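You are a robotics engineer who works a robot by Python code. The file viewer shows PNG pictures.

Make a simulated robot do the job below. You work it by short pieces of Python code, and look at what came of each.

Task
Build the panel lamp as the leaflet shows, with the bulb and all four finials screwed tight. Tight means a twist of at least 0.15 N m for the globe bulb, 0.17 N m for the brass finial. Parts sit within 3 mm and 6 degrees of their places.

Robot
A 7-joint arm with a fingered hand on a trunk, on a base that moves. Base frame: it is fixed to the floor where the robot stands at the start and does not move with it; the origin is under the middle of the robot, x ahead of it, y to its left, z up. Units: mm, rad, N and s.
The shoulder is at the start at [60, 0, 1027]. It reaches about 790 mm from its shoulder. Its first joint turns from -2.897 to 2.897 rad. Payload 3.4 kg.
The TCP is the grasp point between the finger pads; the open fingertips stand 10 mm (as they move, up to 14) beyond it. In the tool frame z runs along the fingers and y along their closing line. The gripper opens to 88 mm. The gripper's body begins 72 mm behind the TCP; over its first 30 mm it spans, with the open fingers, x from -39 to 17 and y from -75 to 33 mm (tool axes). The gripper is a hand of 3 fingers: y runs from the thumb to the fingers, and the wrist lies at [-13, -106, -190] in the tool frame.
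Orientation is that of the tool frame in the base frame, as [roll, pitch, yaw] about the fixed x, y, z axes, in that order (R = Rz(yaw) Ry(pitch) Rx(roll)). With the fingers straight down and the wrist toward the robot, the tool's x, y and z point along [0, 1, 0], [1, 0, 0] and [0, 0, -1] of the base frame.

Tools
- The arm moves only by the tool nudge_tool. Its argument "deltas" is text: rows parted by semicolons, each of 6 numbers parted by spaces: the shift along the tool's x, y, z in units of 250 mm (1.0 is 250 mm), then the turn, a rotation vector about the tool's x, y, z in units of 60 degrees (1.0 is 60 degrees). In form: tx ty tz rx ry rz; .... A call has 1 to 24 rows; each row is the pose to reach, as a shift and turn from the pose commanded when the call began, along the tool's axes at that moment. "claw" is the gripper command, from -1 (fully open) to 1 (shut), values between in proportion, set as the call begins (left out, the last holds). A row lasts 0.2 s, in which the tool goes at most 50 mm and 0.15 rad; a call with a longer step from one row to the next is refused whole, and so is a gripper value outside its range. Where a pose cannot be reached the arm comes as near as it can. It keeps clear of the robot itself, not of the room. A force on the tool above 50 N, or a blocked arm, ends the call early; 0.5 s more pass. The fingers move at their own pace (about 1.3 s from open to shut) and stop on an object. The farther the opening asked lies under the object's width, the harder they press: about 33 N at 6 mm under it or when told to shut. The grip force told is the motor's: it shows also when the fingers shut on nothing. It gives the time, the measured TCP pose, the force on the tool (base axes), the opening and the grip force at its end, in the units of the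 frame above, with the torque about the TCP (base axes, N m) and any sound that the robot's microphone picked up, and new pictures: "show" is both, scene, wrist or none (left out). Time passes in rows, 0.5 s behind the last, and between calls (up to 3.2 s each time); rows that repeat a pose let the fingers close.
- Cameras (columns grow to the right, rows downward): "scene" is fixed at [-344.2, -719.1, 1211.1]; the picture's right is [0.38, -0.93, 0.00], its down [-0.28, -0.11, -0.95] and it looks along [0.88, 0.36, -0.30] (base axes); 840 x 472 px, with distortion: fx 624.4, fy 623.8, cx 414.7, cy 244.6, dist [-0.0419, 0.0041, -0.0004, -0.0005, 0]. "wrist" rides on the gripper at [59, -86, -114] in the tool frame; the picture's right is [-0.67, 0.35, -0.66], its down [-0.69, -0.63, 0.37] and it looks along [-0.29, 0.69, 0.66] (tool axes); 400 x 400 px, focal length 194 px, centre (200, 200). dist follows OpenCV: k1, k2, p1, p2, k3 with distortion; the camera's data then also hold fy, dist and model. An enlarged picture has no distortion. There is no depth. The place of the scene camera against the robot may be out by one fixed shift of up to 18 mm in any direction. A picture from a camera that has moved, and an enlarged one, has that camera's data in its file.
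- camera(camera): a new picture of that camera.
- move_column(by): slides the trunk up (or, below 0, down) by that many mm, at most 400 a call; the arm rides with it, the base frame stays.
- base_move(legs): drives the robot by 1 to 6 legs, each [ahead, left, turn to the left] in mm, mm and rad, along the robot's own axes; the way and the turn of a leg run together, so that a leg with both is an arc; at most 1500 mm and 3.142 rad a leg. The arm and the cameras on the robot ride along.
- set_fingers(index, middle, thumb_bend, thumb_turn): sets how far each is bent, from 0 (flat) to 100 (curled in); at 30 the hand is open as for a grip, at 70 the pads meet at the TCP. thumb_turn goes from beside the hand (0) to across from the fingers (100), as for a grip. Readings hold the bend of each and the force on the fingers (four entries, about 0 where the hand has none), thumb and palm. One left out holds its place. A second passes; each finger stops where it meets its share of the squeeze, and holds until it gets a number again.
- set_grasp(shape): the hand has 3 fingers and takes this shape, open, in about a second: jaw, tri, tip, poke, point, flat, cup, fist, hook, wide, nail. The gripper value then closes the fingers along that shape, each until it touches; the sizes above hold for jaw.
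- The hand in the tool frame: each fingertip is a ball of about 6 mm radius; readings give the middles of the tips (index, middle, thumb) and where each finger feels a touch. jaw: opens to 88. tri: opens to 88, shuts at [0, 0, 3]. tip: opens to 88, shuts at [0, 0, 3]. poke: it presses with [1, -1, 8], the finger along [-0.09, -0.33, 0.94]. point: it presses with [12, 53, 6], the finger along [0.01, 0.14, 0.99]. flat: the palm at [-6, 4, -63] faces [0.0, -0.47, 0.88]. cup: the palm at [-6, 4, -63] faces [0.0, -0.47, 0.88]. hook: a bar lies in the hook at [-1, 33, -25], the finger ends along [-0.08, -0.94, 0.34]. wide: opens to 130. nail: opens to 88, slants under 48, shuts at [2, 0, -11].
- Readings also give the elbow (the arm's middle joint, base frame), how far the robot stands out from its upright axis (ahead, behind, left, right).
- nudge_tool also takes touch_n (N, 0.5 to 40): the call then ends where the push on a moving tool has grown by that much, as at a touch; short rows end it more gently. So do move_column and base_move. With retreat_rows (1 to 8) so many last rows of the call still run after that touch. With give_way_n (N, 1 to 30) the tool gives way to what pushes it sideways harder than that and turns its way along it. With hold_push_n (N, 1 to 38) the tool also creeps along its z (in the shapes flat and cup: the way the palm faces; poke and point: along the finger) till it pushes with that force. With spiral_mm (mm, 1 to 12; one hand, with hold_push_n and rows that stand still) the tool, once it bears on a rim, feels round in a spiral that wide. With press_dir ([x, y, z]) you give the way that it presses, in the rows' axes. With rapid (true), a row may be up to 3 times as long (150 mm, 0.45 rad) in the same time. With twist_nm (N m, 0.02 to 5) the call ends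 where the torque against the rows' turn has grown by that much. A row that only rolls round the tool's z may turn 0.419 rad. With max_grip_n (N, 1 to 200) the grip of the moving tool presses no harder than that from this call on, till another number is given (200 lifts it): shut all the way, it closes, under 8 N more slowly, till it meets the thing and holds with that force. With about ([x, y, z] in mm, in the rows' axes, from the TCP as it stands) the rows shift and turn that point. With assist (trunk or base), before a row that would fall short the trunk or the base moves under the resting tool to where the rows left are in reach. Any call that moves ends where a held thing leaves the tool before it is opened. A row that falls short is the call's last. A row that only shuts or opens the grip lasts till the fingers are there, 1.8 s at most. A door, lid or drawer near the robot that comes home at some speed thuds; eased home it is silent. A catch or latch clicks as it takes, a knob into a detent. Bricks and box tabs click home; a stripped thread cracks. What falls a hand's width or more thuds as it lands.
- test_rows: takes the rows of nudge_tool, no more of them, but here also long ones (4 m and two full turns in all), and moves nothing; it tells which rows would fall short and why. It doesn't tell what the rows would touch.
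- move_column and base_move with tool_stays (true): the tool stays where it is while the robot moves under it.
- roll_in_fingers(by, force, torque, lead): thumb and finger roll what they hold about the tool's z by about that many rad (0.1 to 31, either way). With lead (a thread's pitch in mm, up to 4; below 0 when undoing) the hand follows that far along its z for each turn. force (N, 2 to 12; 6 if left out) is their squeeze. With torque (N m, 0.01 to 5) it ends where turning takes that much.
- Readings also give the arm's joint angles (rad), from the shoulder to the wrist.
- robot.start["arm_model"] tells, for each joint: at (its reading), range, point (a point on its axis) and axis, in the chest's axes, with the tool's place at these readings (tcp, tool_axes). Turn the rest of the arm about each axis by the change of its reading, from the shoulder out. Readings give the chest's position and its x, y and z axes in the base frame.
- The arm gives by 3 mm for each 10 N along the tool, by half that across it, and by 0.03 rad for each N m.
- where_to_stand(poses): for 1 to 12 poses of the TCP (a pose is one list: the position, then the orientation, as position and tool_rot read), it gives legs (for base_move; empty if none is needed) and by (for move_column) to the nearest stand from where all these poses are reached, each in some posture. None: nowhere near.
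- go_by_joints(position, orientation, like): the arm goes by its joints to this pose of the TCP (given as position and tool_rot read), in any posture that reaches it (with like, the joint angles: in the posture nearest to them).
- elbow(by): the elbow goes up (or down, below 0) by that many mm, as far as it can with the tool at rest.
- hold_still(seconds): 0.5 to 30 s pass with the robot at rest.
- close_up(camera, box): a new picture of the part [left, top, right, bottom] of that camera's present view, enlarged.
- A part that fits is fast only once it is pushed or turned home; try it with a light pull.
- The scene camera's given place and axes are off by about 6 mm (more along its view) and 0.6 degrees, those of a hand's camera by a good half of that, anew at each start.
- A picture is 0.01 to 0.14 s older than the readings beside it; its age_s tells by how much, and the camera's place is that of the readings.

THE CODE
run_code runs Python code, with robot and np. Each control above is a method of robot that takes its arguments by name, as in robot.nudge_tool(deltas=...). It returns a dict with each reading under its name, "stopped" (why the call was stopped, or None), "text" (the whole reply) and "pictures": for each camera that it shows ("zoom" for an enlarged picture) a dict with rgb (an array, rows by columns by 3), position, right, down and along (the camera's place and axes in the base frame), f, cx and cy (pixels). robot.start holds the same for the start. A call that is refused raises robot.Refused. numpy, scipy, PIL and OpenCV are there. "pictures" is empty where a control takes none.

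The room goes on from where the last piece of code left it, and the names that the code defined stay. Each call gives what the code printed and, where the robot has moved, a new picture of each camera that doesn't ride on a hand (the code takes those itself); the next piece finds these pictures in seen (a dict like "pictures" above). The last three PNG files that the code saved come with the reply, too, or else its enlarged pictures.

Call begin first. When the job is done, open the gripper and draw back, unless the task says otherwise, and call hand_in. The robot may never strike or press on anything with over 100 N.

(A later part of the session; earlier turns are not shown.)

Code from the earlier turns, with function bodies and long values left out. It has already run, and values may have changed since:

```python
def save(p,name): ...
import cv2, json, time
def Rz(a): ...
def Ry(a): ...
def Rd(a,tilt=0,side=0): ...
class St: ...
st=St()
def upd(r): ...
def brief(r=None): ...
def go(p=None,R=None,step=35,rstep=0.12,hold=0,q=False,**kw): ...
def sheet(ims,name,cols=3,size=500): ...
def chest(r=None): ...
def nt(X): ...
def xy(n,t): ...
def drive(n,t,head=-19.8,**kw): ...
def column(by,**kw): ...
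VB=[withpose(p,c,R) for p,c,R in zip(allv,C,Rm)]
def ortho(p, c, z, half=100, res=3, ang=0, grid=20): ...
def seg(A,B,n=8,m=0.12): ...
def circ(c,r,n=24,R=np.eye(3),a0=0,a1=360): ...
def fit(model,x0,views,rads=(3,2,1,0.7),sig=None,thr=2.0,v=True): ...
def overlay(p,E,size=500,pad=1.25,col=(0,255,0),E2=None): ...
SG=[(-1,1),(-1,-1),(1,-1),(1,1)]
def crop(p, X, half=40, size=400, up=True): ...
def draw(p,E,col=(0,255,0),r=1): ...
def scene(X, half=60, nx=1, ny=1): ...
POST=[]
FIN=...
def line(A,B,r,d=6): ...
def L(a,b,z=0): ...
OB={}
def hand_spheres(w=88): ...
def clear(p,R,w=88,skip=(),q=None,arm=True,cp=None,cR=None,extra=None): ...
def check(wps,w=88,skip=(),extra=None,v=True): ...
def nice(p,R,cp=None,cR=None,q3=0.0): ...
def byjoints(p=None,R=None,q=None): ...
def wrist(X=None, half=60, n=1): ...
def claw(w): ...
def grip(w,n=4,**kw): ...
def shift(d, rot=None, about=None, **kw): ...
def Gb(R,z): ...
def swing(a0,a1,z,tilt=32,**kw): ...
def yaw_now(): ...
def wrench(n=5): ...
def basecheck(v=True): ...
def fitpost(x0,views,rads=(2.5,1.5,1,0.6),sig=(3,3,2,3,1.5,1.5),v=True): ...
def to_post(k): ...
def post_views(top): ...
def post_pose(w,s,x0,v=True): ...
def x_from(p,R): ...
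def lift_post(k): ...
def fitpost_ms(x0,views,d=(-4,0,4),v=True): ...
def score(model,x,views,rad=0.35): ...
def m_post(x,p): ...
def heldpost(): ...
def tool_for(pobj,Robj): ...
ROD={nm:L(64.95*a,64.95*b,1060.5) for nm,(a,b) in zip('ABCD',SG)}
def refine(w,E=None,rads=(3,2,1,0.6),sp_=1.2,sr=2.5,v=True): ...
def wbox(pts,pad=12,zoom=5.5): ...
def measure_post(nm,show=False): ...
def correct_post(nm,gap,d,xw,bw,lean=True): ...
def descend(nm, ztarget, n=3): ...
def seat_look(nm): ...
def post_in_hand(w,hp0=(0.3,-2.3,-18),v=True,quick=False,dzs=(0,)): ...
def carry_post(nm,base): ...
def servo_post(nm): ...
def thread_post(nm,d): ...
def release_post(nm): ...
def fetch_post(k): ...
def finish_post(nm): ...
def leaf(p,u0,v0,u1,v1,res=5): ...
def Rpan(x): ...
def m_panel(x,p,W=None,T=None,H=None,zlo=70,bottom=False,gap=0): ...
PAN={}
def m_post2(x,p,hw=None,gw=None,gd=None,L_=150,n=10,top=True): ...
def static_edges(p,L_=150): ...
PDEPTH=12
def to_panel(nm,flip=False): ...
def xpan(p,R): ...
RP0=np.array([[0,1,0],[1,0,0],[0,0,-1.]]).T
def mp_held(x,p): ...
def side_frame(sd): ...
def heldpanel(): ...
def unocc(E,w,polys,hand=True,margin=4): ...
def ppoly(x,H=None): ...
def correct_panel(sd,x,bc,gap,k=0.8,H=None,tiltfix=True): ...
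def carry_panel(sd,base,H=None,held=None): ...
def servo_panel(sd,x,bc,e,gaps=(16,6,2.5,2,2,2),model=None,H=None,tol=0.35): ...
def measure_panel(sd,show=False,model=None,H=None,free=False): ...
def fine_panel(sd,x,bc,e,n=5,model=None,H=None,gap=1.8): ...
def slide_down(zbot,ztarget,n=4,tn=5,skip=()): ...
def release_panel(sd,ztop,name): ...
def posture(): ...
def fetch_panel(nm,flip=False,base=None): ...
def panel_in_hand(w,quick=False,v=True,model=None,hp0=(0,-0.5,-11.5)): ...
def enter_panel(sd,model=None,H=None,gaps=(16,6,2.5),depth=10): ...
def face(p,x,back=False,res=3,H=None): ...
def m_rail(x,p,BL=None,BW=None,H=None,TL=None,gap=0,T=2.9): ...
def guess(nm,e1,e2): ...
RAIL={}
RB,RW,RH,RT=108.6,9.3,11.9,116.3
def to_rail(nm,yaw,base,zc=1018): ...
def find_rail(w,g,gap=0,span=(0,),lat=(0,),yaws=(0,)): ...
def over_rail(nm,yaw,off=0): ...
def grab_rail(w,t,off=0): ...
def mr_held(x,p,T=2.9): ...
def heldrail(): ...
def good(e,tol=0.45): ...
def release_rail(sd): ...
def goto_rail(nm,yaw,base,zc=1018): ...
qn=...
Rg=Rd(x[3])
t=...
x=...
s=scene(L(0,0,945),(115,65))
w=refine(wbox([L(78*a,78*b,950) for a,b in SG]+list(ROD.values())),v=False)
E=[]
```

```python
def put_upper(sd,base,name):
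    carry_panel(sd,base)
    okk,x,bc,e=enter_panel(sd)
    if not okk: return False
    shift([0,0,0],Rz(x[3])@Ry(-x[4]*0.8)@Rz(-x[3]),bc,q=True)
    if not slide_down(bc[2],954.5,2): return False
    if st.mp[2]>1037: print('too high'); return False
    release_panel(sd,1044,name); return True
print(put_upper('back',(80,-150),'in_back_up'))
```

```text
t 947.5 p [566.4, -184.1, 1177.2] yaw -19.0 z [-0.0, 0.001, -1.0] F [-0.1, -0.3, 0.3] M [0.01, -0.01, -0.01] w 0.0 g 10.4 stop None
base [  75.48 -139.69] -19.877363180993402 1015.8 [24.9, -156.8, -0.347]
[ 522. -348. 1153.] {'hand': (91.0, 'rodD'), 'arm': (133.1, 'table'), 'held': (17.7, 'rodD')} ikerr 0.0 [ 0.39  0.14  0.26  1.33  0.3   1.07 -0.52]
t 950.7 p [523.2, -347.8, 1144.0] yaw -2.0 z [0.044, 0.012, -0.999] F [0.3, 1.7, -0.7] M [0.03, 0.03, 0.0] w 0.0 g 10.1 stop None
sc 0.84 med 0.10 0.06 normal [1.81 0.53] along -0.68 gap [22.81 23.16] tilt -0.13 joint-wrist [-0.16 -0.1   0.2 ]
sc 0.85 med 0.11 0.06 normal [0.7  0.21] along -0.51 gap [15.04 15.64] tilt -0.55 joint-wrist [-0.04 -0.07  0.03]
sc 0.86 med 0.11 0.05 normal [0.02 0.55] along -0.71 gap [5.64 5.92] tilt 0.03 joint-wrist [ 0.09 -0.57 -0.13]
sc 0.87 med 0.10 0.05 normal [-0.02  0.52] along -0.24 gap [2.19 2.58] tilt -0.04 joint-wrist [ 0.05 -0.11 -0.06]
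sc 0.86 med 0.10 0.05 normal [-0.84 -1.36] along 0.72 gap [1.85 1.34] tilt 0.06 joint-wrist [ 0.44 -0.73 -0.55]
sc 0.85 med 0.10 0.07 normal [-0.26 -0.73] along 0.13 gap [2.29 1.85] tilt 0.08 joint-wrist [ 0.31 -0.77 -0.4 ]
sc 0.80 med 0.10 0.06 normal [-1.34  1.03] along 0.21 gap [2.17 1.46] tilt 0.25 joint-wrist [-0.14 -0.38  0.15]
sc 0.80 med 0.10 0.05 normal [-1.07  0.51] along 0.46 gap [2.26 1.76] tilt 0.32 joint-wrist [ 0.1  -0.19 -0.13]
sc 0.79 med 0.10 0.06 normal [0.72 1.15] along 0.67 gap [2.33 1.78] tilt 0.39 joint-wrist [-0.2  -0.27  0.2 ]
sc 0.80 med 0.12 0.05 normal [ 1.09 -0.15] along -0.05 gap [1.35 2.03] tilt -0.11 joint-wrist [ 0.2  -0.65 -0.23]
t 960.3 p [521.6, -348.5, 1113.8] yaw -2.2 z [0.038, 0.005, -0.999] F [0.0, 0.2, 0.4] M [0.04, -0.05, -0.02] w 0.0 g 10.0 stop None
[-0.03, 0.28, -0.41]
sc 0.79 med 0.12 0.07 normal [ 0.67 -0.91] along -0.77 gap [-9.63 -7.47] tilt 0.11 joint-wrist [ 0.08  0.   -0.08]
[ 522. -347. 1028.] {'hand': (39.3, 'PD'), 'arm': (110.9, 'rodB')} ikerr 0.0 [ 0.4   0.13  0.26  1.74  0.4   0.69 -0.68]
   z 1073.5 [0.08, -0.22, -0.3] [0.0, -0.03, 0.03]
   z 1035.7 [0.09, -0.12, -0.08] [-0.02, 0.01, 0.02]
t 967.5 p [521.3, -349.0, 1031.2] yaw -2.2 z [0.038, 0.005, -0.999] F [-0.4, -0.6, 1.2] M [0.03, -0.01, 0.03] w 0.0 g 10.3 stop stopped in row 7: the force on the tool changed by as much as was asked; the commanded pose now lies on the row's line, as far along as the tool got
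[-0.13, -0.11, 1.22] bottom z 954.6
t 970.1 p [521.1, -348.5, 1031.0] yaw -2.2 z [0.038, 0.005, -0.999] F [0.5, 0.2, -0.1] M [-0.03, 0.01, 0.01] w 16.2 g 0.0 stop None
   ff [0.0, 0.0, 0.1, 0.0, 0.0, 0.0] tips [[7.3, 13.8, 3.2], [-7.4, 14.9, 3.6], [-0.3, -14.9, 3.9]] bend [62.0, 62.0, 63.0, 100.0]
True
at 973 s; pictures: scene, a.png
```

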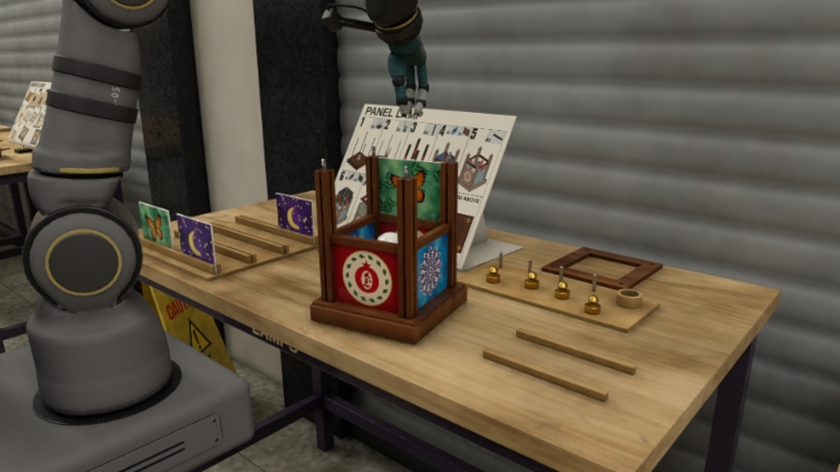

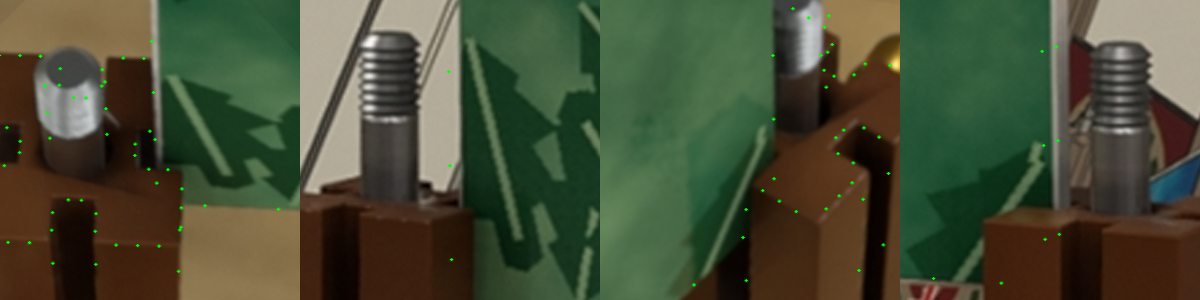

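```python
def to_panel(nm,flip=False):
    x=PAN[nm]; Rg=Rd(x[3]); G=x[:3]-Rg@[0,-0.7,-PDEPTH]
    assert check([(np.r_[G[:2],st.p[2]],Rg),(G,Rg)],30,(nm,))
    go(np.r_[G[:2],st.p[2]],Rg,claw=claw(26),q=True); go(G+[0,0,40],Rg,q=True)
    m=lambda y,p:m_panel(y,p,zlo=50,gap=18)
    w=wrist(x[:3]-[0,0,10],85,2); xw=fit(m,x,[w],(2.5,1.5,1,0.6),[1.5,1.5,.7,.5,.3,.2],v=False); sc=score(m,xw,[w]); print('rack score %.2f'%sc,xw[:3]-x[:3])
    if sc<0.5: save({'rgb':overlay(w,m(xw,w),450,1.5)},'a.png'); raise RuntimeError('panel not as expected')
    go(G,Rg,step=6,touch_n=3); assert not st.last['stopped']
    w=wrist(G-[0,0,10],80,2)
    xw=fit(m,x,[w],(2.5,1.5,1,0.6),[1.5,1.5,.7,.5,.3,.2],v=False); t=w['eR'].T@(xw[:3]-w['ep']); print('seen in tool',t,'score %.2f'%score(m,xw,[w]))
    return w,xw,t
fetch_panel('purple2')
if st.sc>0.7: print(put_upper('left',(50,30),'in_left_up'))
```

```text
t 975.9 p [682.3, -123.5, 1131.1] yaw -18.6 z [0.004, -0.0, -1.0] F [0.4, -0.2, -0.4] M [0.02, -0.02, 0.0] w 16.2 g 0.1 stop None
base [150.24 123.81] -19.712401026839547 1015.7 [185.0, 65.1, -0.343]
[ 711.   -9. 1131.] {'hand': (186.1, 'leaflet'), 'arm': (133.0, 'table')} ikerr 0.3 [ 0.07  0.1   0.35  1.43 -0.22  1.    0.32]
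[711.  -9. 906.] {'hand': (74.8, 'table'), 'arm': (133.0, 'table')} ikerr 0.0 [-0.05  0.27  0.22  1.96 -0.63  0.34  0.77]
rack score 0.66 [0.99 0.54 0.19]
t 981.0 p [710.5, -8.4, 905.2] yaw -18.5 z [0.002, -0.001, -1.0] F [1.1, 0.0, -0.3] M [0.0, -0.03, 0.03] w 24.4 g 0.0 stop None
seen in tool [  1.1   -0.07 -13.38] score 0.61
t 984.1 p [711.8, -8.5, 906.0] yaw -18.4 z [0.004, -0.0, -1.0] F [-0.2, 0.3, 1.2] M [-0.02, 0.01, 0.05] w 0.0 g 9.8 stop None
   ff [4.1, 7.1, 0.1, 0.1, 10.9, 0.1] tips [[7.1, 4.0, 2.4], [-7.8, 3.5, 4.6], [-0.3, -7.7, 3.0]] bend [70.0, 70.0, 70.0, 100.0]
t 988.1 p [712.4, -7.8, 1016.6] yaw -18.3 z [0.003, -0.001, -1.0] F [0.2, 0.2, -0.8] M [0.0, 0.01, 0.0] w 0.0 g 10.0 stop None
score 0.42 in tool [  0.87   1.14 -11.41] angles [-5.38 -4.23 -2.13]
[0.033, 0.113, 0.309, 1.785, -0.305, 0.634, 0.431]
at 988 s; pictures: scene, a.png
```

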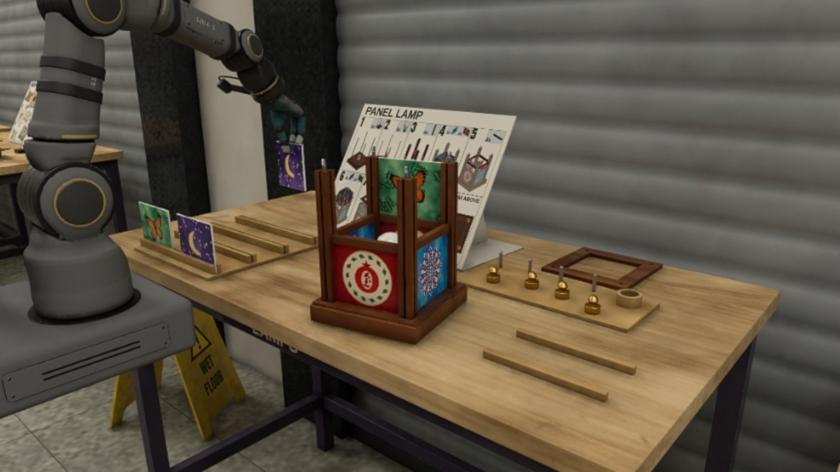

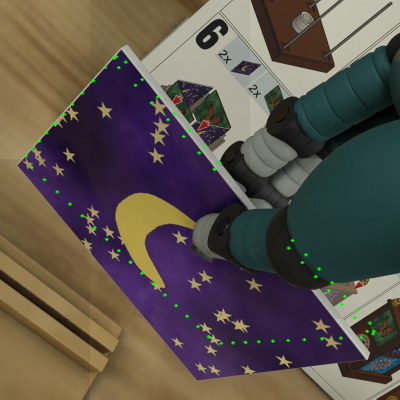

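```python
r=upd(robot.hold_still(seconds=1)); print(r['finger forces'],r['fingertips'],r.get('touch'))
def wide_fit(w,model=None,hp0=(0,-0.5,-12)):
    model=model or mp_held; c=np.array([0,0,-15.]); cand=[]
    for ty in np.arange(-12,16,3.):
        for yw in np.arange(-18,19,3.):
            Q=Rz(yw)@Ry(ty); x=xpan(w['ep']+w['eR']@(np.array(hp0)+RP0@(c-Q@c)),w['eR']@RP0@Q)
            w['_l']=Rpan(x).T@(w['position']-x[:3]); x=fit(model,x,[w],(3,1.5),[2,2,1.5,4,4,3],v=False); cand.append((score(model,x,[w]),x))
    w.pop('_l'); x=max(cand,key=lambda a:a[0])[1]; st.hp=w['eR'].T@(x[:3]-w['ep']); st.hR=w['eR'].T@Rpan(x)
    return panel_in_hand(w,quick=True,model=model)
w=wrist(st.mp+[0,0,-32],85,3); x=wide_fit(w)
save({'rgb':overlay(w,mp_held(x,w),400,1.15)},'a.png')
```

```text
[3.5, 7.6, 0.0, 0.0, 11.0, 0.1] [[7.2, 6.2, 4.7], [-5.3, 2.3, 2.5], [1.3, -7.3, 3.3]] [[7.4, 2.3, 4.2], [-4.4, -0.9, 3.5], [0.6, -2.8, 2.6]]
score 0.83 in tool [  2.09  -0.45 -11.59] angles [-12.98   1.09  -3.07]
at 989 s; pictures: scene, a.png
```

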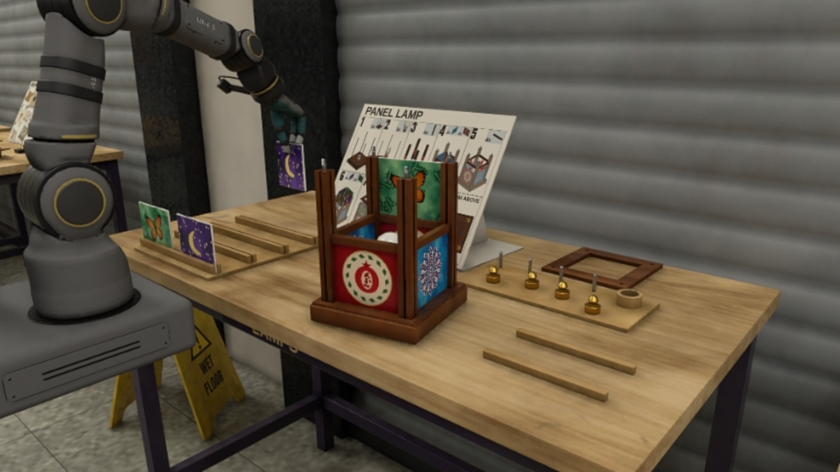

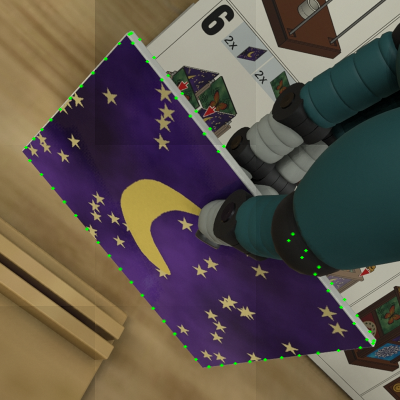

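```python
_pih=panel_in_hand
def panel_in_hand(w,quick=False,v=True,model=None,hp0=(0,-0.5,-11.5)):
    x=_pih(w,quick,v,model,hp0)
    if not quick and st.sc<0.68: x=wide_fit(w,model,hp0)
    return x
print(put_upper('left',(50,30),'in_left_up'))
```

```text
t 992.5 p [584.8, -65.0, 1176.8] yaw -18.4 z [0.002, -0.001, -1.0] F [0.4, 0.3, -0.3] M [0.01, -0.02, 0.0] w 0.0 g 10.2 stop None
base [51.89 28.57] -19.707005296067535 1017.0 [56.9, 8.7, -0.348]
[ 462. -278. 1154.] {'hand': (98.4, 'rodD'), 'arm': (134.3, 'table'), 'held': (17.8, 'rodA')} ikerr 0.3 [ 0.22  0.03  0.1   1.45 -0.55  1.26  1.05]
t 996.4 p [460.4, -280.1, 1144.5] yaw -82.5 z [0.05, -0.026, -0.998] F [0.8, 0.6, 0.2] M [-0.03, -0.03, 0.01] w 0.0 g 9.6 stop None
sc 0.81 med 0.11 0.08 normal [0.55 2.66] along 0.08 gap [22.77 21.91] tilt -0.68 joint-wrist [ 0.23 -0.13 -0.04]
sc 0.81 med 0.11 0.06 normal [-0.62 -0.71] along 0.02 gap [16.55 16.18] tilt -0.16 joint-wrist [ 0.14 -0.16 -0.18]
sc 0.80 med 0.11 0.08 normal [ 0.09 -0.14] along 0.69 gap [5.56 5.17] tilt -0.19 joint-wrist [ 0.14 -0.13 -0.07]
sc 0.80 med 0.11 0.07 normal [-0.77  0.17] along -0.73 gap [2.57 2.62] tilt 0.31 joint-wrist [-0.    0.03  0.06]
sc 0.81 med 0.11 0.07 normal [0.44 0.19] along -0.47 gap [1.3  1.32] tilt 0.25 joint-wrist [ 0.07 -0.13 -0.12]
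t 1002.7 p [462.6, -278.6, 1113.0] yaw -83.8 z [0.041, -0.009, -0.999] F [0.4, -0.2, -1.2] M [-0.01, 0.03, 0.02] w 0.0 g 10.4 stop None
[0.46, 0.05, -0.17]
sc 0.80 med 0.10 0.09 normal [-0.75 -0.67] along 0.65 gap [-8.93 -9.13] tilt 0.20 joint-wrist [-0.11  0.12  0.07]
[ 462. -279. 1030.] {'hand': (38.1, 'PD'), 'arm': (134.3, 'table')} ikerr 0.0 [ 0.2   0.05  0.08  1.82 -0.66  0.95  1.31]
   z 1075.1 [0.3, -0.23, -0.53] [0.0, 0.01, -0.01]
   z 1036.0 [0.24, 0.06, -0.59] [0.01, 0.01, 0.01]
t 1009.8 p [461.3, -278.0, 1032.2] yaw -83.8 z [0.044, -0.009, -0.999] F [0.2, -0.6, 1.2] M [-0.01, -0.01, 0.01] w 0.0 g 10.5 stop stopped in row 8: the force on the tool changed by as much as was asked; the commanded pose now lies on the row's line, as far along as the tool got
[-0.29, -0.16, 0.89] bottom z 954.3
t 1012.5 p [461.4, -278.1, 1031.9] yaw -83.8 z [0.044, -0.009, -0.999] F [0.4, -0.7, -0.1] M [-0.03, 0.01, 0.01] w 16.9 g 0.0 stop None
   ff [0.0, 0.1, 0.0, 0.0, 0.0, 0.0] tips [[6.8, 14.1, 4.0], [-7.2, 14.9, 2.5], [0.2, -15.7, 2.4]] bend [62.0, 62.0, 62.0, 100.0]
True
at 1015 s; pictures: scene, a.png
```

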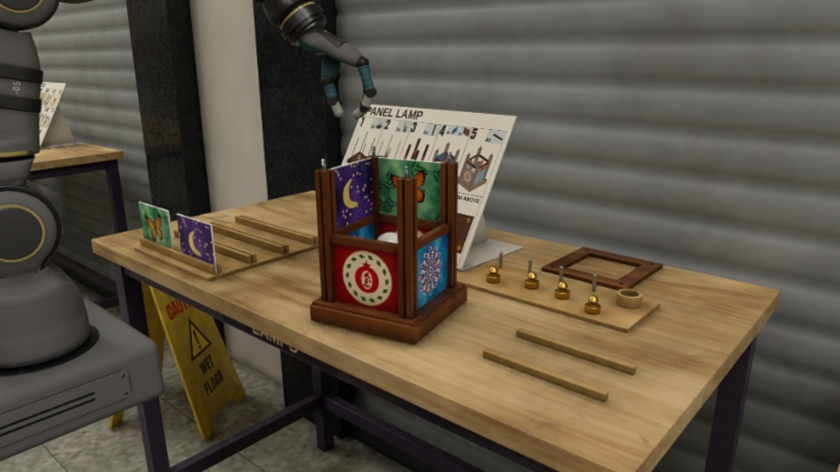

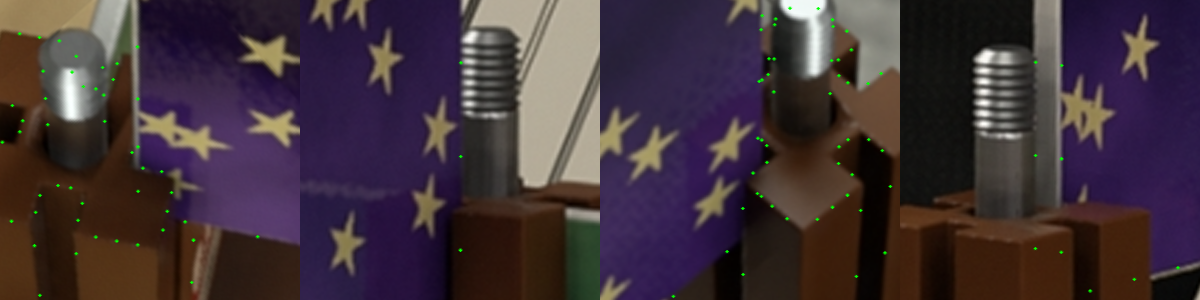

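```python
fetch_panel('purple1',base=(-40,110))
if st.sc>0.7:
    go(np.r_[st.p[:2],1180],step=25,q=True); column(1100-chest()[0][2],tool_stays=True)
    print(put_upper('right',(100,-240),'in_right_up'))
```

```text
t 1018.9 p [402.4, -169.1, 1129.4] yaw -18.8 z [0.003, -0.002, -1.0] F [0.2, -0.5, 0.5] M [0.04, -0.01, 0.02] w 16.9 g 0.0 stop None
base [-44.24 112.25] -19.71239658507759 1015.7 [-2.8, 121.9, -0.346]
[ 499.   64. 1129.] {'hand': (113.9, 'rodA'), 'arm': (133.0, 'table')} ikerr 0.3 [-0.01 -0.01  0.29  1.56 -0.2   0.98  0.34]
[499.  64. 906.] {'hand': (74.7, 'table'), 'arm': (133.0, 'table')} ikerr 0.1 [-0.09  0.18  0.22  2.08 -0.69  0.33  0.88]
rack score 0.72 [-0.49  0.32 -0.37]
t 1024.9 p [497.7, 63.5, 906.2] yaw -18.9 z [0.001, -0.001, -1.0] F [0.3, -0.1, -1.2] M [-0.02, 0.01, 0.01] w 24.8 g 0.0 stop None
seen in tool [ -0.27   0.65 -11.52] score 0.60
t 1028.0 p [499.6, 63.7, 907.9] yaw -18.9 z [0.001, -0.001, -1.0] F [0.1, 0.8, -0.3] M [0.02, 0.01, 0.0] w 0.0 g 10.1 stop None
   ff [5.4, 3.9, 0.0, 0.0, 9.1, 0.1] tips [[6.5, 3.7, 3.7], [-6.8, 4.5, 3.2], [0.5, -8.3, 2.2]] bend [69.0, 71.0, 68.0, 100.0]
t 1032.0 p [500.3, 63.0, 1016.6] yaw -18.9 z [0.001, -0.001, -1.0] F [-0.2, -0.1, -1.1] M [-0.03, -0.02, -0.02] w 0.0 g 9.8 stop None
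score 0.51 in tool [ -0.39   1.75 -10.97] angles [ 6.49  4.5  -0.42]
score 0.72 in tool [ -0.02  -0.34 -11.51] angles [ 8.09  4.27 -0.5 ]
[-0.026, 0.009, 0.279, 1.897, -0.298, 0.63, 0.476]
t 1035.7 p [500.6, 62.5, 1180.9] yaw -18.8 z [0.003, -0.002, -1.0] F [0.0, -0.5, -1.2] M [0.03, 0.01, 0.03] w 0.0 g 9.9 stop None
t 1039.1 p [517.0, -314.3, 1179.4] yaw -18.9 z [0.001, -0.001, -1.0] F [0.7, 0.6, -0.9] M [0.03, -0.02, 0.03] w 0.0 g 10.5 stop None
base [ 100.03 -237.99] -19.797578290236928 1099.3 [14.1, -260.0, -0.345]
[ 451. -405. 1155.] {'hand': (98.6, 'rodC'), 'arm': (216.6, 'table'), 'held': (17.8, 'rodC')} ikerr 0.0 [ 0.22  0.39 -0.04  1.27  0.69  1.75 -1.89]
t 1043.8 p [450.3, -406.4, 1144.0] yaw 76.1 z [-0.001, 0.073, -0.997] F [0.4, 0.8, -0.1] M [0.0, 0.01, 0.0] w 0.0 g 10.0 stop None
score 0.82 in tool [  0.89  -0.12 -11.69] angles [ 2.04  6.29 -1.12]
sc 0.82 med 0.12 0.07 normal [ 2.93 -8.82] along -0.87 gap [21.34 21.64] tilt 2.27 joint-wrist [ 0.91  0.3  -0.59]
sc 0.78 med 0.15 0.08 normal [-0.97  0.51] along 1.53 gap [17.23 16.77] tilt -0.59 joint-wrist [ 0.08  0.22 -0.5 ]
sc 0.78 med 0.14 0.06 normal [-0.19  0.38] along 0.86 gap [5.58 5.85] tilt -0.18 joint-wrist [ 0.1   0.22 -0.4 ]
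sc 0.80 med 0.14 0.04 normal [-0.22 -0.68] along -0.21 gap [2.61 2.83] tilt -0.18 joint-wrist [ 0.08  0.16 -0.39]
sc 0.80 med 0.15 0.07 normal [ 0.19 -0.23] along -0.13 gap [0.99 1.23] tilt -0.12 joint-wrist [ 0.09  0.15 -0.4 ]
t 1050.6 p [450.9, -404.1, 1114.5] yaw 80.4 z [0.0, 0.103, -0.995] F [0.3, -0.3, -0.1] M [0.0, 0.01, -0.01] w 0.0 g 9.7 stop None
[0.09, -0.53, -0.02]
sc 0.76 med 0.13 0.06 normal [0.18 0.04] along -0.18 gap [-8.06 -8.09] tilt 0.42 joint-wrist [ 0.11  0.16 -0.34]
[ 452. -405. 1029.] {'hand': (36.3, 'PC'), 'arm': (148.1, 'rodC')} ikerr 0.3 [ 0.24  0.52 -0.    1.5   0.66  1.53 -2.16]
   z 1074.7 [0.2, -0.14, -0.37] [-0.05, 0.0, 0.02]
   z 1035.6 [0.23, -0.28, -0.11] [-0.02, 0.03, 0.03]
t 1057.7 p [451.0, -405.7, 1031.4] yaw 80.9 z [-0.005, 0.111, -0.994] F [-0.2, 0.9, 1.1] M [0.03, -0.03, -0.03] w 0.0 g 10.7 stop stopped in row 6: the force on the tool changed by as much as was asked; the commanded pose now lies on the row's line, as far along as the tool got
[-0.32, 0.07, 1.58] bottom z 952.9
t 1060.2 p [451.3, -406.0, 1031.1] yaw 80.9 z [-0.005, 0.11, -0.994] F [0.4, -0.4, -1.1] M [0.02, 0.01, 0.01] w 15.6 g 0.0 stop None
   ff [0.0, 0.0, 0.0, 0.0, 0.0, 0.0] tips [[8.2, 14.0, 4.0], [-7.8, 15.0, 4.2], [0.1, -14.6, 2.2]] bend [61.0, 62.0, 62.0, 100.0]
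True
at 1062 s; pictures: scene, a.png
```

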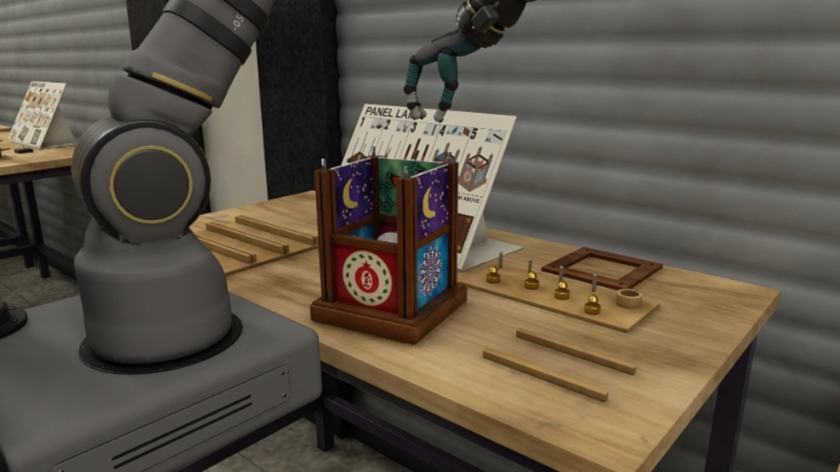

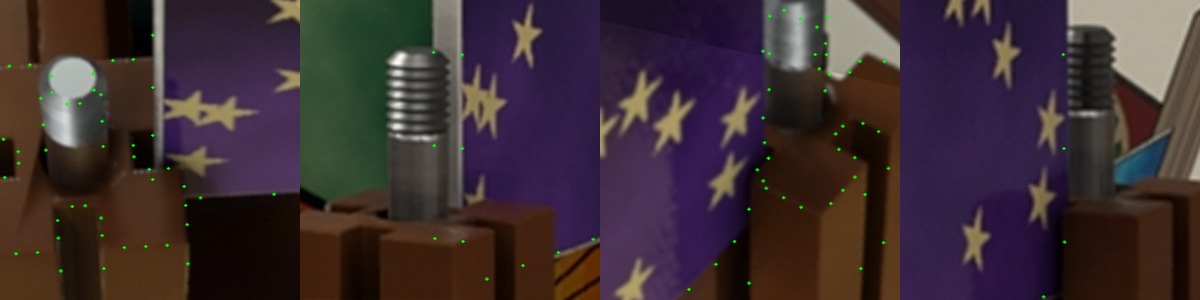

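```python
go(np.r_[st.p[:2],1130],Rd(-18.7),q=True,step=25); column(1018-chest()[0][2],tool_stays=True)
fetch_panel('green1',base=(-40,220))
if st.sc>0.7:
    print(put_upper('front',(0,-130),'in_front_up'))
```

```text
t 1067.5 p [451.8, -405.7, 1130.8] yaw -18.7 z [0.003, 0.0, -1.0] F [0.3, 0.5, -0.4] M [-0.02, -0.04, 0.0] w 15.7 g 0.0 stop None
t 1071.1 p [474.4, 81.8, 1130.1] yaw -18.0 z [0.004, 0.001, -1.0] F [0.1, 0.4, -0.1] M [-0.03, -0.01, 0.03] w 15.7 g 0.0 stop None
base [-43.29 223.87] -19.11076515553295 1019.2 [32.9, 221.4, -0.325]
[ 547.  205. 1130.] {'hand': (298.6, 'table'), 'arm': (136.5, 'table')} ikerr 0.3 [ 0.11  0.03  0.52  1.52 -0.3   1.    0.48]
[547. 205. 906.] {'hand': (74.8, 'table'), 'arm': (136.5, 'table')} ikerr 0.0 [-0.02  0.23  0.41  2.04 -0.9   0.41  1.14]
rack score 0.70 [ 0.46  1.13 -0.45]
t 1076.9 p [546.8, 205.9, 906.0] yaw -18.4 z [-0.002, -0.001, -1.0] F [0.8, -0.9, 0.6] M [-0.03, 0.0, -0.01] w 25.9 g 0.0 stop None
seen in tool [  0.27  -0.71 -12.31] score 0.67
t 1079.7 p [546.8, 205.9, 906.0] yaw -18.4 z [-0.001, -0.002, -1.0] F [0.1, -0.7, -0.5] M [-0.02, 0.02, 0.02] w 0.1 g 10.2 stop None
   ff [3.2, 7.5, 0.0, 0.0, 10.4, 0.0] tips [[6.7, 4.5, 2.3], [-5.7, 4.1, 4.0], [0.1, -6.3, 3.9]] bend [71.0, 70.0, 70.0, 100.0]
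t 1084.4 p [546.3, 205.7, 1017.1] yaw -18.4 z [0.001, -0.0, -1.0] F [0.0, -0.4, 1.0] M [0.0, 0.01, -0.02] w 0.1 g 10.0 stop None
score 0.85 in tool [ -0.92   0.52 -12.17] angles [-4.53  4.37 -0.79]
[0.056, 0.056, 0.466, 1.859, -0.422, 0.667, 0.651]
t 1088.7 p [463.8, -146.3, 1179.7] yaw -19.0 z [0.001, 0.001, -1.0] F [0.5, -0.4, -0.9] M [0.01, -0.01, -0.03] w 0.1 g 9.8 stop None
base [  -2.76 -132.57] -19.51121905017696 1018.1 [-45.2, -127.9, -0.346]
[ 393. -334. 1154.] {'hand': (90.9, 'rodA'), 'arm': (135.4, 'table'), 'held': (17.7, 'rodA')} ikerr 0.0 [ 0.35 -0.04  0.03  1.54  0.48  1.08 -0.75]
t 1092.1 p [391.3, -333.3, 1144.3] yaw -1.0 z [0.071, 0.005, -0.997] F [0.2, 0.3, -0.1] M [0.02, -0.02, 0.0] w 0.1 g 10.0 stop None
sc 0.84 med 0.14 0.08 normal [-1.61 -0.58] along -1.37 gap [21.56 23.27] tilt 0.32 joint-wrist [ 0.18 -0.63 -0.19]
sc 0.83 med 0.12 0.07 normal [-0.07 -0.82] along 0.86 gap [15.63 16.42] tilt -0.28 joint-wrist [-0.5   0.1   0.52]
sc 0.83 med 0.13 0.05 normal [-0.19  0.32] along -0.36 gap [6.26 6.  ] tilt 0.03 joint-wrist [-0.47 -0.01  0.48]
sc 0.86 med 0.13 0.06 normal [0.18 0.79] along -0.71 gap [2.4  2.18] tilt 0.12 joint-wrist [ 0.06 -0.03 -0.07]
sc 0.87 med 0.13 0.06 normal [ 0.37 -0.13] along -0.22 gap [2.05 2.02] tilt 0.09 joint-wrist [ 0.07  0.   -0.07]
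t 1098.4 p [392.7, -334.7, 1113.5] yaw -1.4 z [0.079, 0.022, -0.997] F [-0.2, -0.3, -0.3] M [0.02, 0.0, 0.01] w 0.1 g 10.3 stop None
[-0.25, 0.34, -0.43]
sc 0.86 med 0.13 0.07 normal [ 0.29 -0.49] along 0.34 gap [-9.25 -9.24] tilt 0.08 joint-wrist [ 0.31 -0.04 -0.32]
[ 393. -335. 1030.] {'hand': (39.3, 'PA'), 'arm': (135.4, 'table')} ikerr 0.0 [ 0.32 -0.02  0.    1.93  0.65  0.74 -1.01]
   z 1075.3 [-0.07, -0.21, -0.31] [0.03, -0.01, -0.02]
   z 1036.5 [-0.36, 0.12, -0.55] [0.01, -0.01, -0.04]
t 1105.3 p [393.8, -334.5, 1031.1] yaw -1.4 z [0.079, 0.022, -0.997] F [0.1, -0.1, 2.1] M [-0.02, 0.02, -0.02] w 0.1 g 9.8 stop stopped in row 7: the force on the tool changed by as much as was asked; the commanded pose now lies on the row's line, as far along as the tool got
[0.11, -0.17, 0.85] bottom z 953.9
t 1108.0 p [393.9, -334.6, 1030.8] yaw -1.4 z [0.079, 0.022, -0.997] F [-0.1, -0.2, 0.2] M [0.04, 0.0, -0.01] w 15.1 g 0.1 stop None
   ff [0.1, 0.0, 0.0, 0.0, 0.1, 0.0] tips [[7.6, 13.9, 1.8], [-7.8, 13.6, 3.9], [0.0, -14.5, 2.4]] bend [63.0, 62.0, 64.0, 100.0]
True
at 1110 s; pictures: scene, a.png
```

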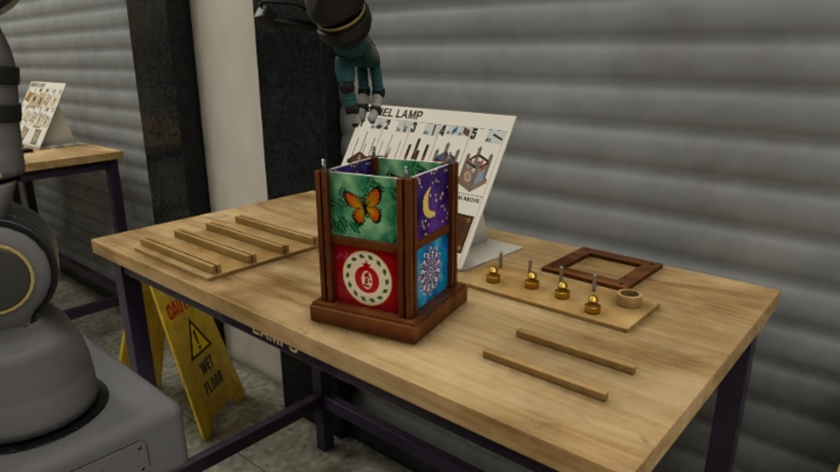

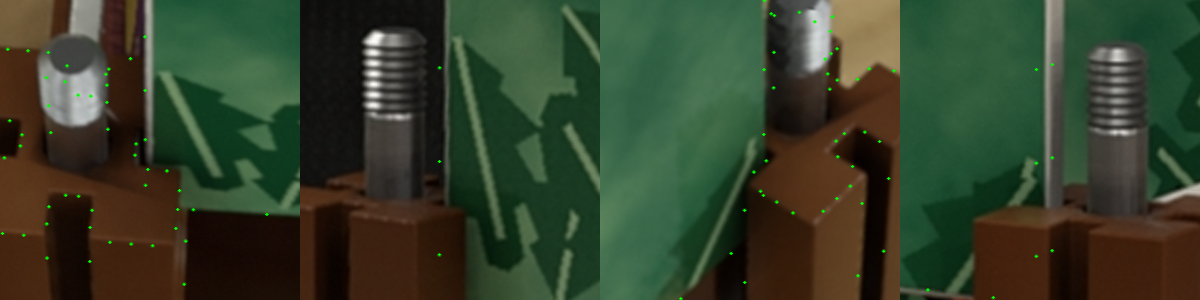

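```python
s=scene(L(0,0,1040),(115,40)); save(s,'b.png')
sf=scene([*xy(940,-325),826],(125,50),2,1)
sheet([ortho(sf,xy(940,-325),828,120,2.5,-19.8,20),ortho(VB[8],xy(940,-325),828,120,2.5,-19.8,20)],'a.png',2,600)
```

```text
at 1110 s; pictures: b.png, a.png
```

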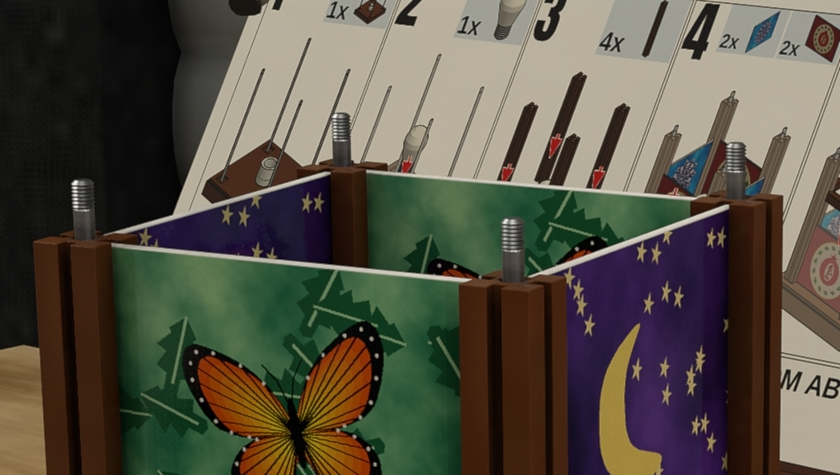

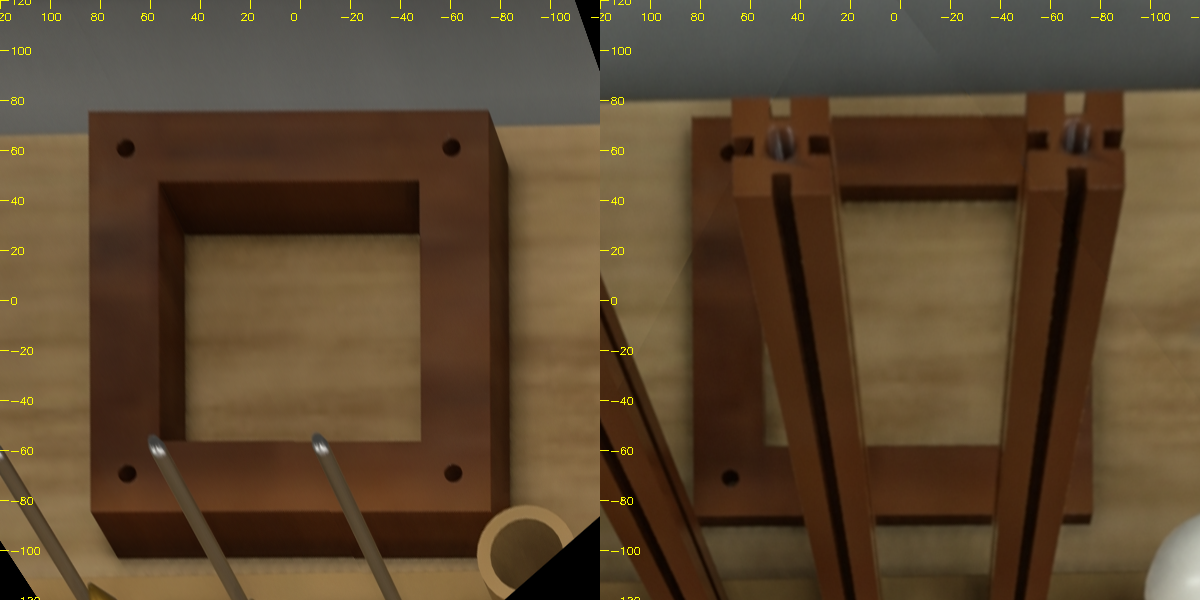

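```python
FO,FI,FT,FH=80.0,52.0,8.0,3.5
def m_frame(x,p,fo=None,fi=None,ft=None,fh=None,hs=65.0):
    fo=fo or FO; fi=fi or FI; ft=ft or FT; fh=fh or FH
    R=Rpan(x); c=np.array(x[:3]); l=p['_l'] if '_l' in p else R.T@(p['position']-c); P=lambda a,b,z: c+R@[a,b,z]; E=[]
    for k in range(4):
        u=np.array([(1,0),(0,1),(-1,0),(0,-1)][k],float); v=np.array([-u[1],u[0]]); du=l[:2]@u
        for h,facing in ((fo,du>fo+25),(fi,du<fi-25)):
            a=u*h+v*h; b=u*h-v*h
            E.append(seg(P(*a,0),P(*b,0),12,0.05))
            if facing: E.append(seg(P(*a,-ft),P(*b,-ft),12,0.05))
        E.append(circ(P(*(u+v)*hs,0),fh,10,R))
    if p['cam']=='scene':
        for a,b in SG:
            if (l[0]*a>fo) or (l[1]*b>fo): E.append(seg(P(a*fo,b*fo,0),P(a*fo,b*fo,-ft),4,0.2))
    return np.vstack(E)
g=np.r_[xy(934,-322),828.7,-19.5,0,0]
vs=[sf]+[VB[k] for k in (8,12,7)]
for p in vs: p['_l']=Rpan(g).T@(p['position']-g[:3])
y=fit(lambda y,p:m_frame(np.r_[y[:4],0,0],p,*y[4:]),[*g[:4],80,52,8,3.5,65],vs,(3,2,1.2,0.7,0.5),[3,3,1,2,1,1,1,.5,.5]); FRAME=np.r_[y[:4],0,0]; print(nt(y))
for p in vs: p.pop('_l')
OB.pop('tray')
for k in range(4): OB['pin%d'%k]=line([*POST[k][:2],830],[*POST[k][:2],863],3,3)
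for k in range(4): OB['fin%d'%k]=np.array([[*FIN[k][0][:2],838,13]])
OB['cup']=np.array([[597.7,-676.5,835,20]])
Rg=Rd(FRAME[3]); G=np.r_[(FRAME[:3]+Rpan(FRAME)@[-65.5,0,0])[:2],829]
cp,cR=chest()
for b,zc in (((195,-275),1100),((195,-275),1020),((152,-400),1020)):
    cp2=np.r_[xy(*b),zc]; q,e_=nice(G,Rg,cp2,cR); print(b,zc,np.round(q,1),round(e_),clear(G+[0,0,15],Rg,40,(),q,cp=cp2,cR=cR)[0])
S_=hand_spheres(40); S_=np.c_[G+S_[:,:3]@Rg.T,S_[:,3]]
for k in range(4): O=OB['pin%d'%k]; print(k,(np.linalg.norm(S_[:,None,:3]-O[None,:,:3],axis=2)-S_[:,None,3]-O[None,:,3]).min())
```

```text
fit [ 768.88 -618.97  828.84  -19.54   79.78   51.97    7.58    3.08   64.93] sd [0.11 0.07 0.08 0.06 0.06 0.09 0.12 0.12 0.12] n 541 med 0.12
[ 933.09 -321.93]
(195, -275) 1100 [ 0.2  1.1  0.1  1.2  0.1  0.2 -0.3] 0 {'hand': (12.5, 'table'), 'arm': (77.9, 'rodB')}
(195, -275) 1020 [ 0.1  0.9  0.   1.2  0.1  0.4 -0.2] 0 {'hand': (12.5, 'table'), 'arm': (46.4, 'rodB')}
(152, -400) 1020 [-0.1  1.1 -0.   0.8 -0.1  0.6  0.2] 0 {'hand': (12.5, 'table'), 'arm': (64.2, 'rodB')}
0 87.9606740450118
1 63.03304750708182
2 16.773736491823627
3 38.35698761105224
at 1110 s; pictures: none, as the robot has not moved
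```

```python
FO,FI,FT,FH=79.8,52.0,7.7,3.1
go(np.r_[xy(500,-200),1140],Rd(-19.5),q=True,step=25,claw=claw(42)); column(1090-chest()[0][2],tool_stays=True)
drive(190,-270)
wps=[(np.r_[xy(760,-325),1080],Rg),(G+[0,0,150],Rg),(G+[0,0,30],Rg)]
if check(wps,42):
    for p_,R_ in wps: go(p_,R_,step=25,q=True)
    brief(); print(st.last['joint angles'])
    w=wrist(None,n=4); w['_l']=Rpan(FRAME).T@(w['position']-FRAME[:3])
    m=lambda y,p:m_frame(np.r_[y[:4],0,0],p); y=fit(m,FRAME[:4],[w],(2.5,1.5,1,0.6),[2,2,1,1]); print(score(m,y,[w]),y-FRAME[:4])
    save({'rgb':overlay(w,m(y,w),550,1.1)},'a.png')
```

```text
t 1113.2 p [401.8, -357.2, 1139.8] yaw -19.5 z [0.002, 0.0, -1.0] F [-0.2, -0.8, 0.7] M [-0.03, 0.0, -0.01] w 41.0 g 0.0 stop None
t 1115.0 p [531.3, -550.6, 1139.2] yaw -19.6 z [0.001, -0.004, -1.0] F [-0.9, 0.7, 0.1] M [-0.01, 0.02, 0.0] w 41.0 g 0.1 stop None
base [ 184.92 -269.49] -19.67615682648249 1088.4 [85.2, -316.4, -0.338]
[ 605. -563. 1080.] {'hand': (131.3, 'rodC'), 'arm': (180.4, 'PB')} ikerr 0.3 [ 0.23  0.29  0.07  1.58  0.14  0.64 -0.25]
[ 707. -597.  979.] {'hand': (109.7, 'pin2'), 'arm': (111.7, 'rodB')} ikerr 0.0 [ 0.15  0.83  0.05  1.07  0.09  0.6  -0.19]
[ 707. -597.  859.] {'hand': (21.2, 'pin2'), 'arm': (74.4, 'rodB')} ikerr 0.2 [ 0.17  1.04  0.07  1.12  0.1   0.35 -0.24]
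t 1119.6 p [708.1, -597.5, 857.5] yaw -19.7 z [-0.0, -0.002, -1.0] F [-0.4, 0.0, 0.7] M [-0.02, 0.03, 0.03] w 41.0 g 0.0 stop None
[0.168, 1.044, 0.07, 1.112, 0.091, 0.347, -0.229]
fit [ 769.6  -619.54  827.49  -19.49] sd [0.16 0.12 0.2  0.1 ] n 122 med 0.12
0.5906031017057478 [ 0.72 -0.56 -1.34  0.05]
at 1120 s; pictures: scene, a.png
```

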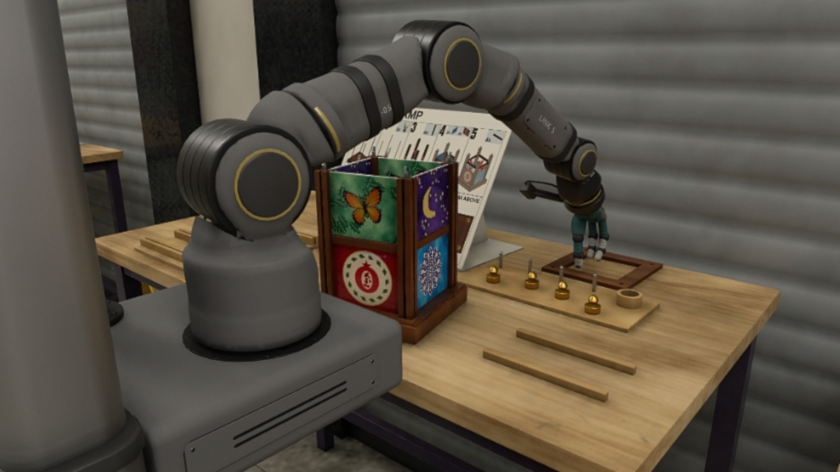

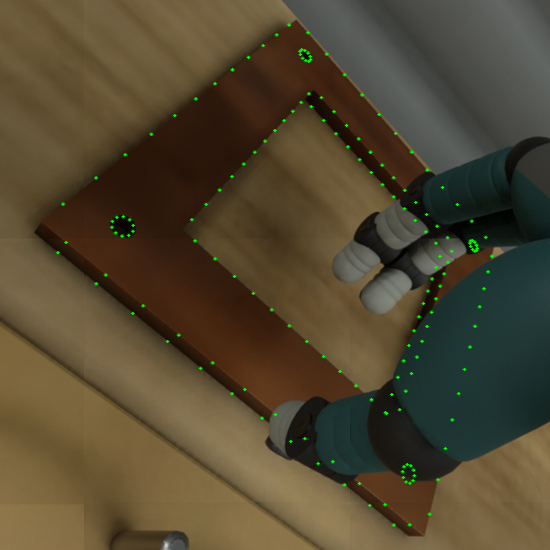

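```python
G=np.r_[(np.r_[y[:3]]+Rz(y[3])@[-65.9,0,0])[:2],829]-Rg@[0,-0.5,0]; G[:2]+=(st.p-w['ep'])[:2]*0.5
go(G+[0,0,14],step=5,claw=claw(37),hold=3,q=True)
r=go(G-[0,0,4],step=0.8,touch_n=4); print(r['finger forces'],r.get('touch'),r['fingertips'])
r=upd(robot.hold_still(seconds=0.5)); print(r['mean force'],r['position'],r['finger forces'])
w=wrist(G,45,2); s=scene(G,(55,30)); sheet([crop(w,G,35,450),crop(s,G,35,450)],'a.png',2,450)
```

```text
t 1125.9 p [709.3, -597.7, 830.0] yaw -19.8 z [0.003, -0.002, -1.0] F [0.3, -0.4, 1.9] M [-0.03, -0.03, -0.01] w 37.2 g 0.1 stop stopped in row 21: the force on the tool changed by as much as was asked; the commanded pose now lies on the row's line, as far along as the tool got
[0.6, 0.6, 0.0, 0.0, 0.3, 0.1] [[11.0, 25.1, 9.8], [-10.2, 23.7, 10.7], None] [[6.5, 23.3, 3.6], [-6.9, 23.8, 3.0], [-0.1, -25.7, 1.6]]
[-0.26, -0.09, 1.46] [709.3, -597.6, 830.0] [0.7, 0.3, 0.1, 0.1, 0.5, 0.0]
at 1126 s; pictures: scene, a.png
```

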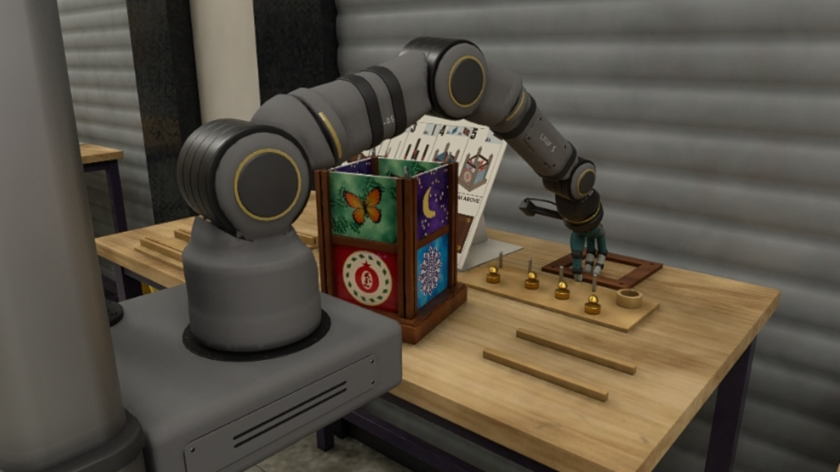

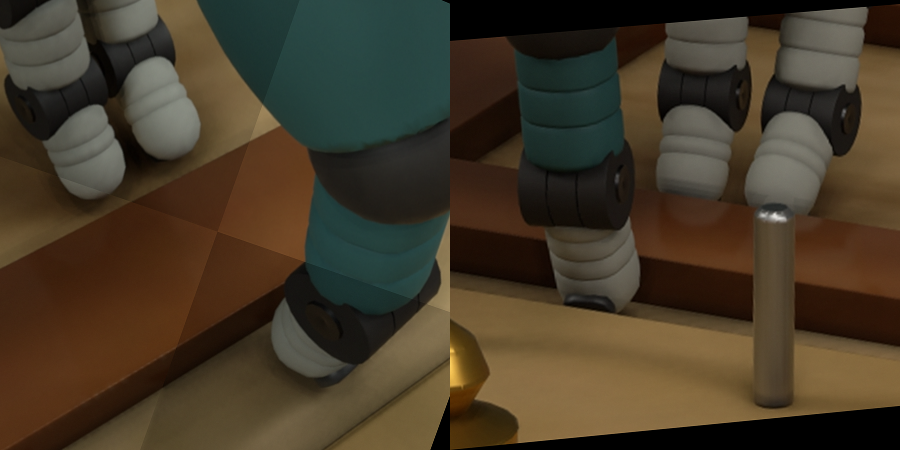

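```python
r=shift([0,0,-1.2],step=0.6,hold=3); print(r['mean force'])
grip(0,9,max_grip_n=15); print(st.last.get('touch'),st.last['mean force'])
r=go(st.p+[0,0,14],step=1.5,hold=3); print(r['mean force'],r['finger forces'],r['fingertips'],r.get('touch'))
s=scene([*xy(925,-322),835],(115,45),2,1); save({'rgb':cv2.resize(s['rgb'],None,fx=.6,fy=.6,interpolation=cv2.INTER_AREA)},'a.png')
```

```text
t 1127.8 p [709.3, -597.3, 829.9] yaw -19.6 z [0.001, -0.001, -1.0] F [-0.3, -0.6, 2.9] M [0.0, -0.02, 0.03] w 37.1 g 0.1 stop None
[-0.38, -0.15, 3.43]
t 1129.8 p [709.0, -597.3, 829.8] yaw -19.6 z [0.0, -0.001, -1.0] F [-1.1, -0.8, 2.2] M [0.0, 0.04, -0.01] w 22.7 g 14.8 stop None
   ff [6.6, 6.8, 0.0, 0.1, 16.5, 0.0] tips [[7.2, 16.2, 3.5], [-6.3, 15.7, 3.4], [-0.4, -18.7, 2.5]] bend [61.0, 61.0, 58.0, 100.0]
[[6.9, 11.9, 2.9], [-8.0, 12.2, 3.7], [1.4, -16.3, 3.7]] [-0.55, 0.03, 3.08]
t 1132.5 p [709.6, -598.0, 842.7] yaw -19.6 z [0.0, -0.001, -1.0] F [0.3, -0.5, -1.2] M [0.01, 0.05, -0.01] w 22.7 g 14.9 stop None
[0.09, -0.05, -0.92] [7.0, 6.5, 0.0, 0.0, 13.5, 0.1] [[7.2, 16.2, 3.5], [-6.3, 15.7, 3.4], [-0.4, -18.7, 2.5]] [[6.7, 13.3, 2.8], [-7.0, 13.9, 3.8], [-0.2, -15.1, 2.1]]
at 1133 s; pictures: scene, a.png
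```

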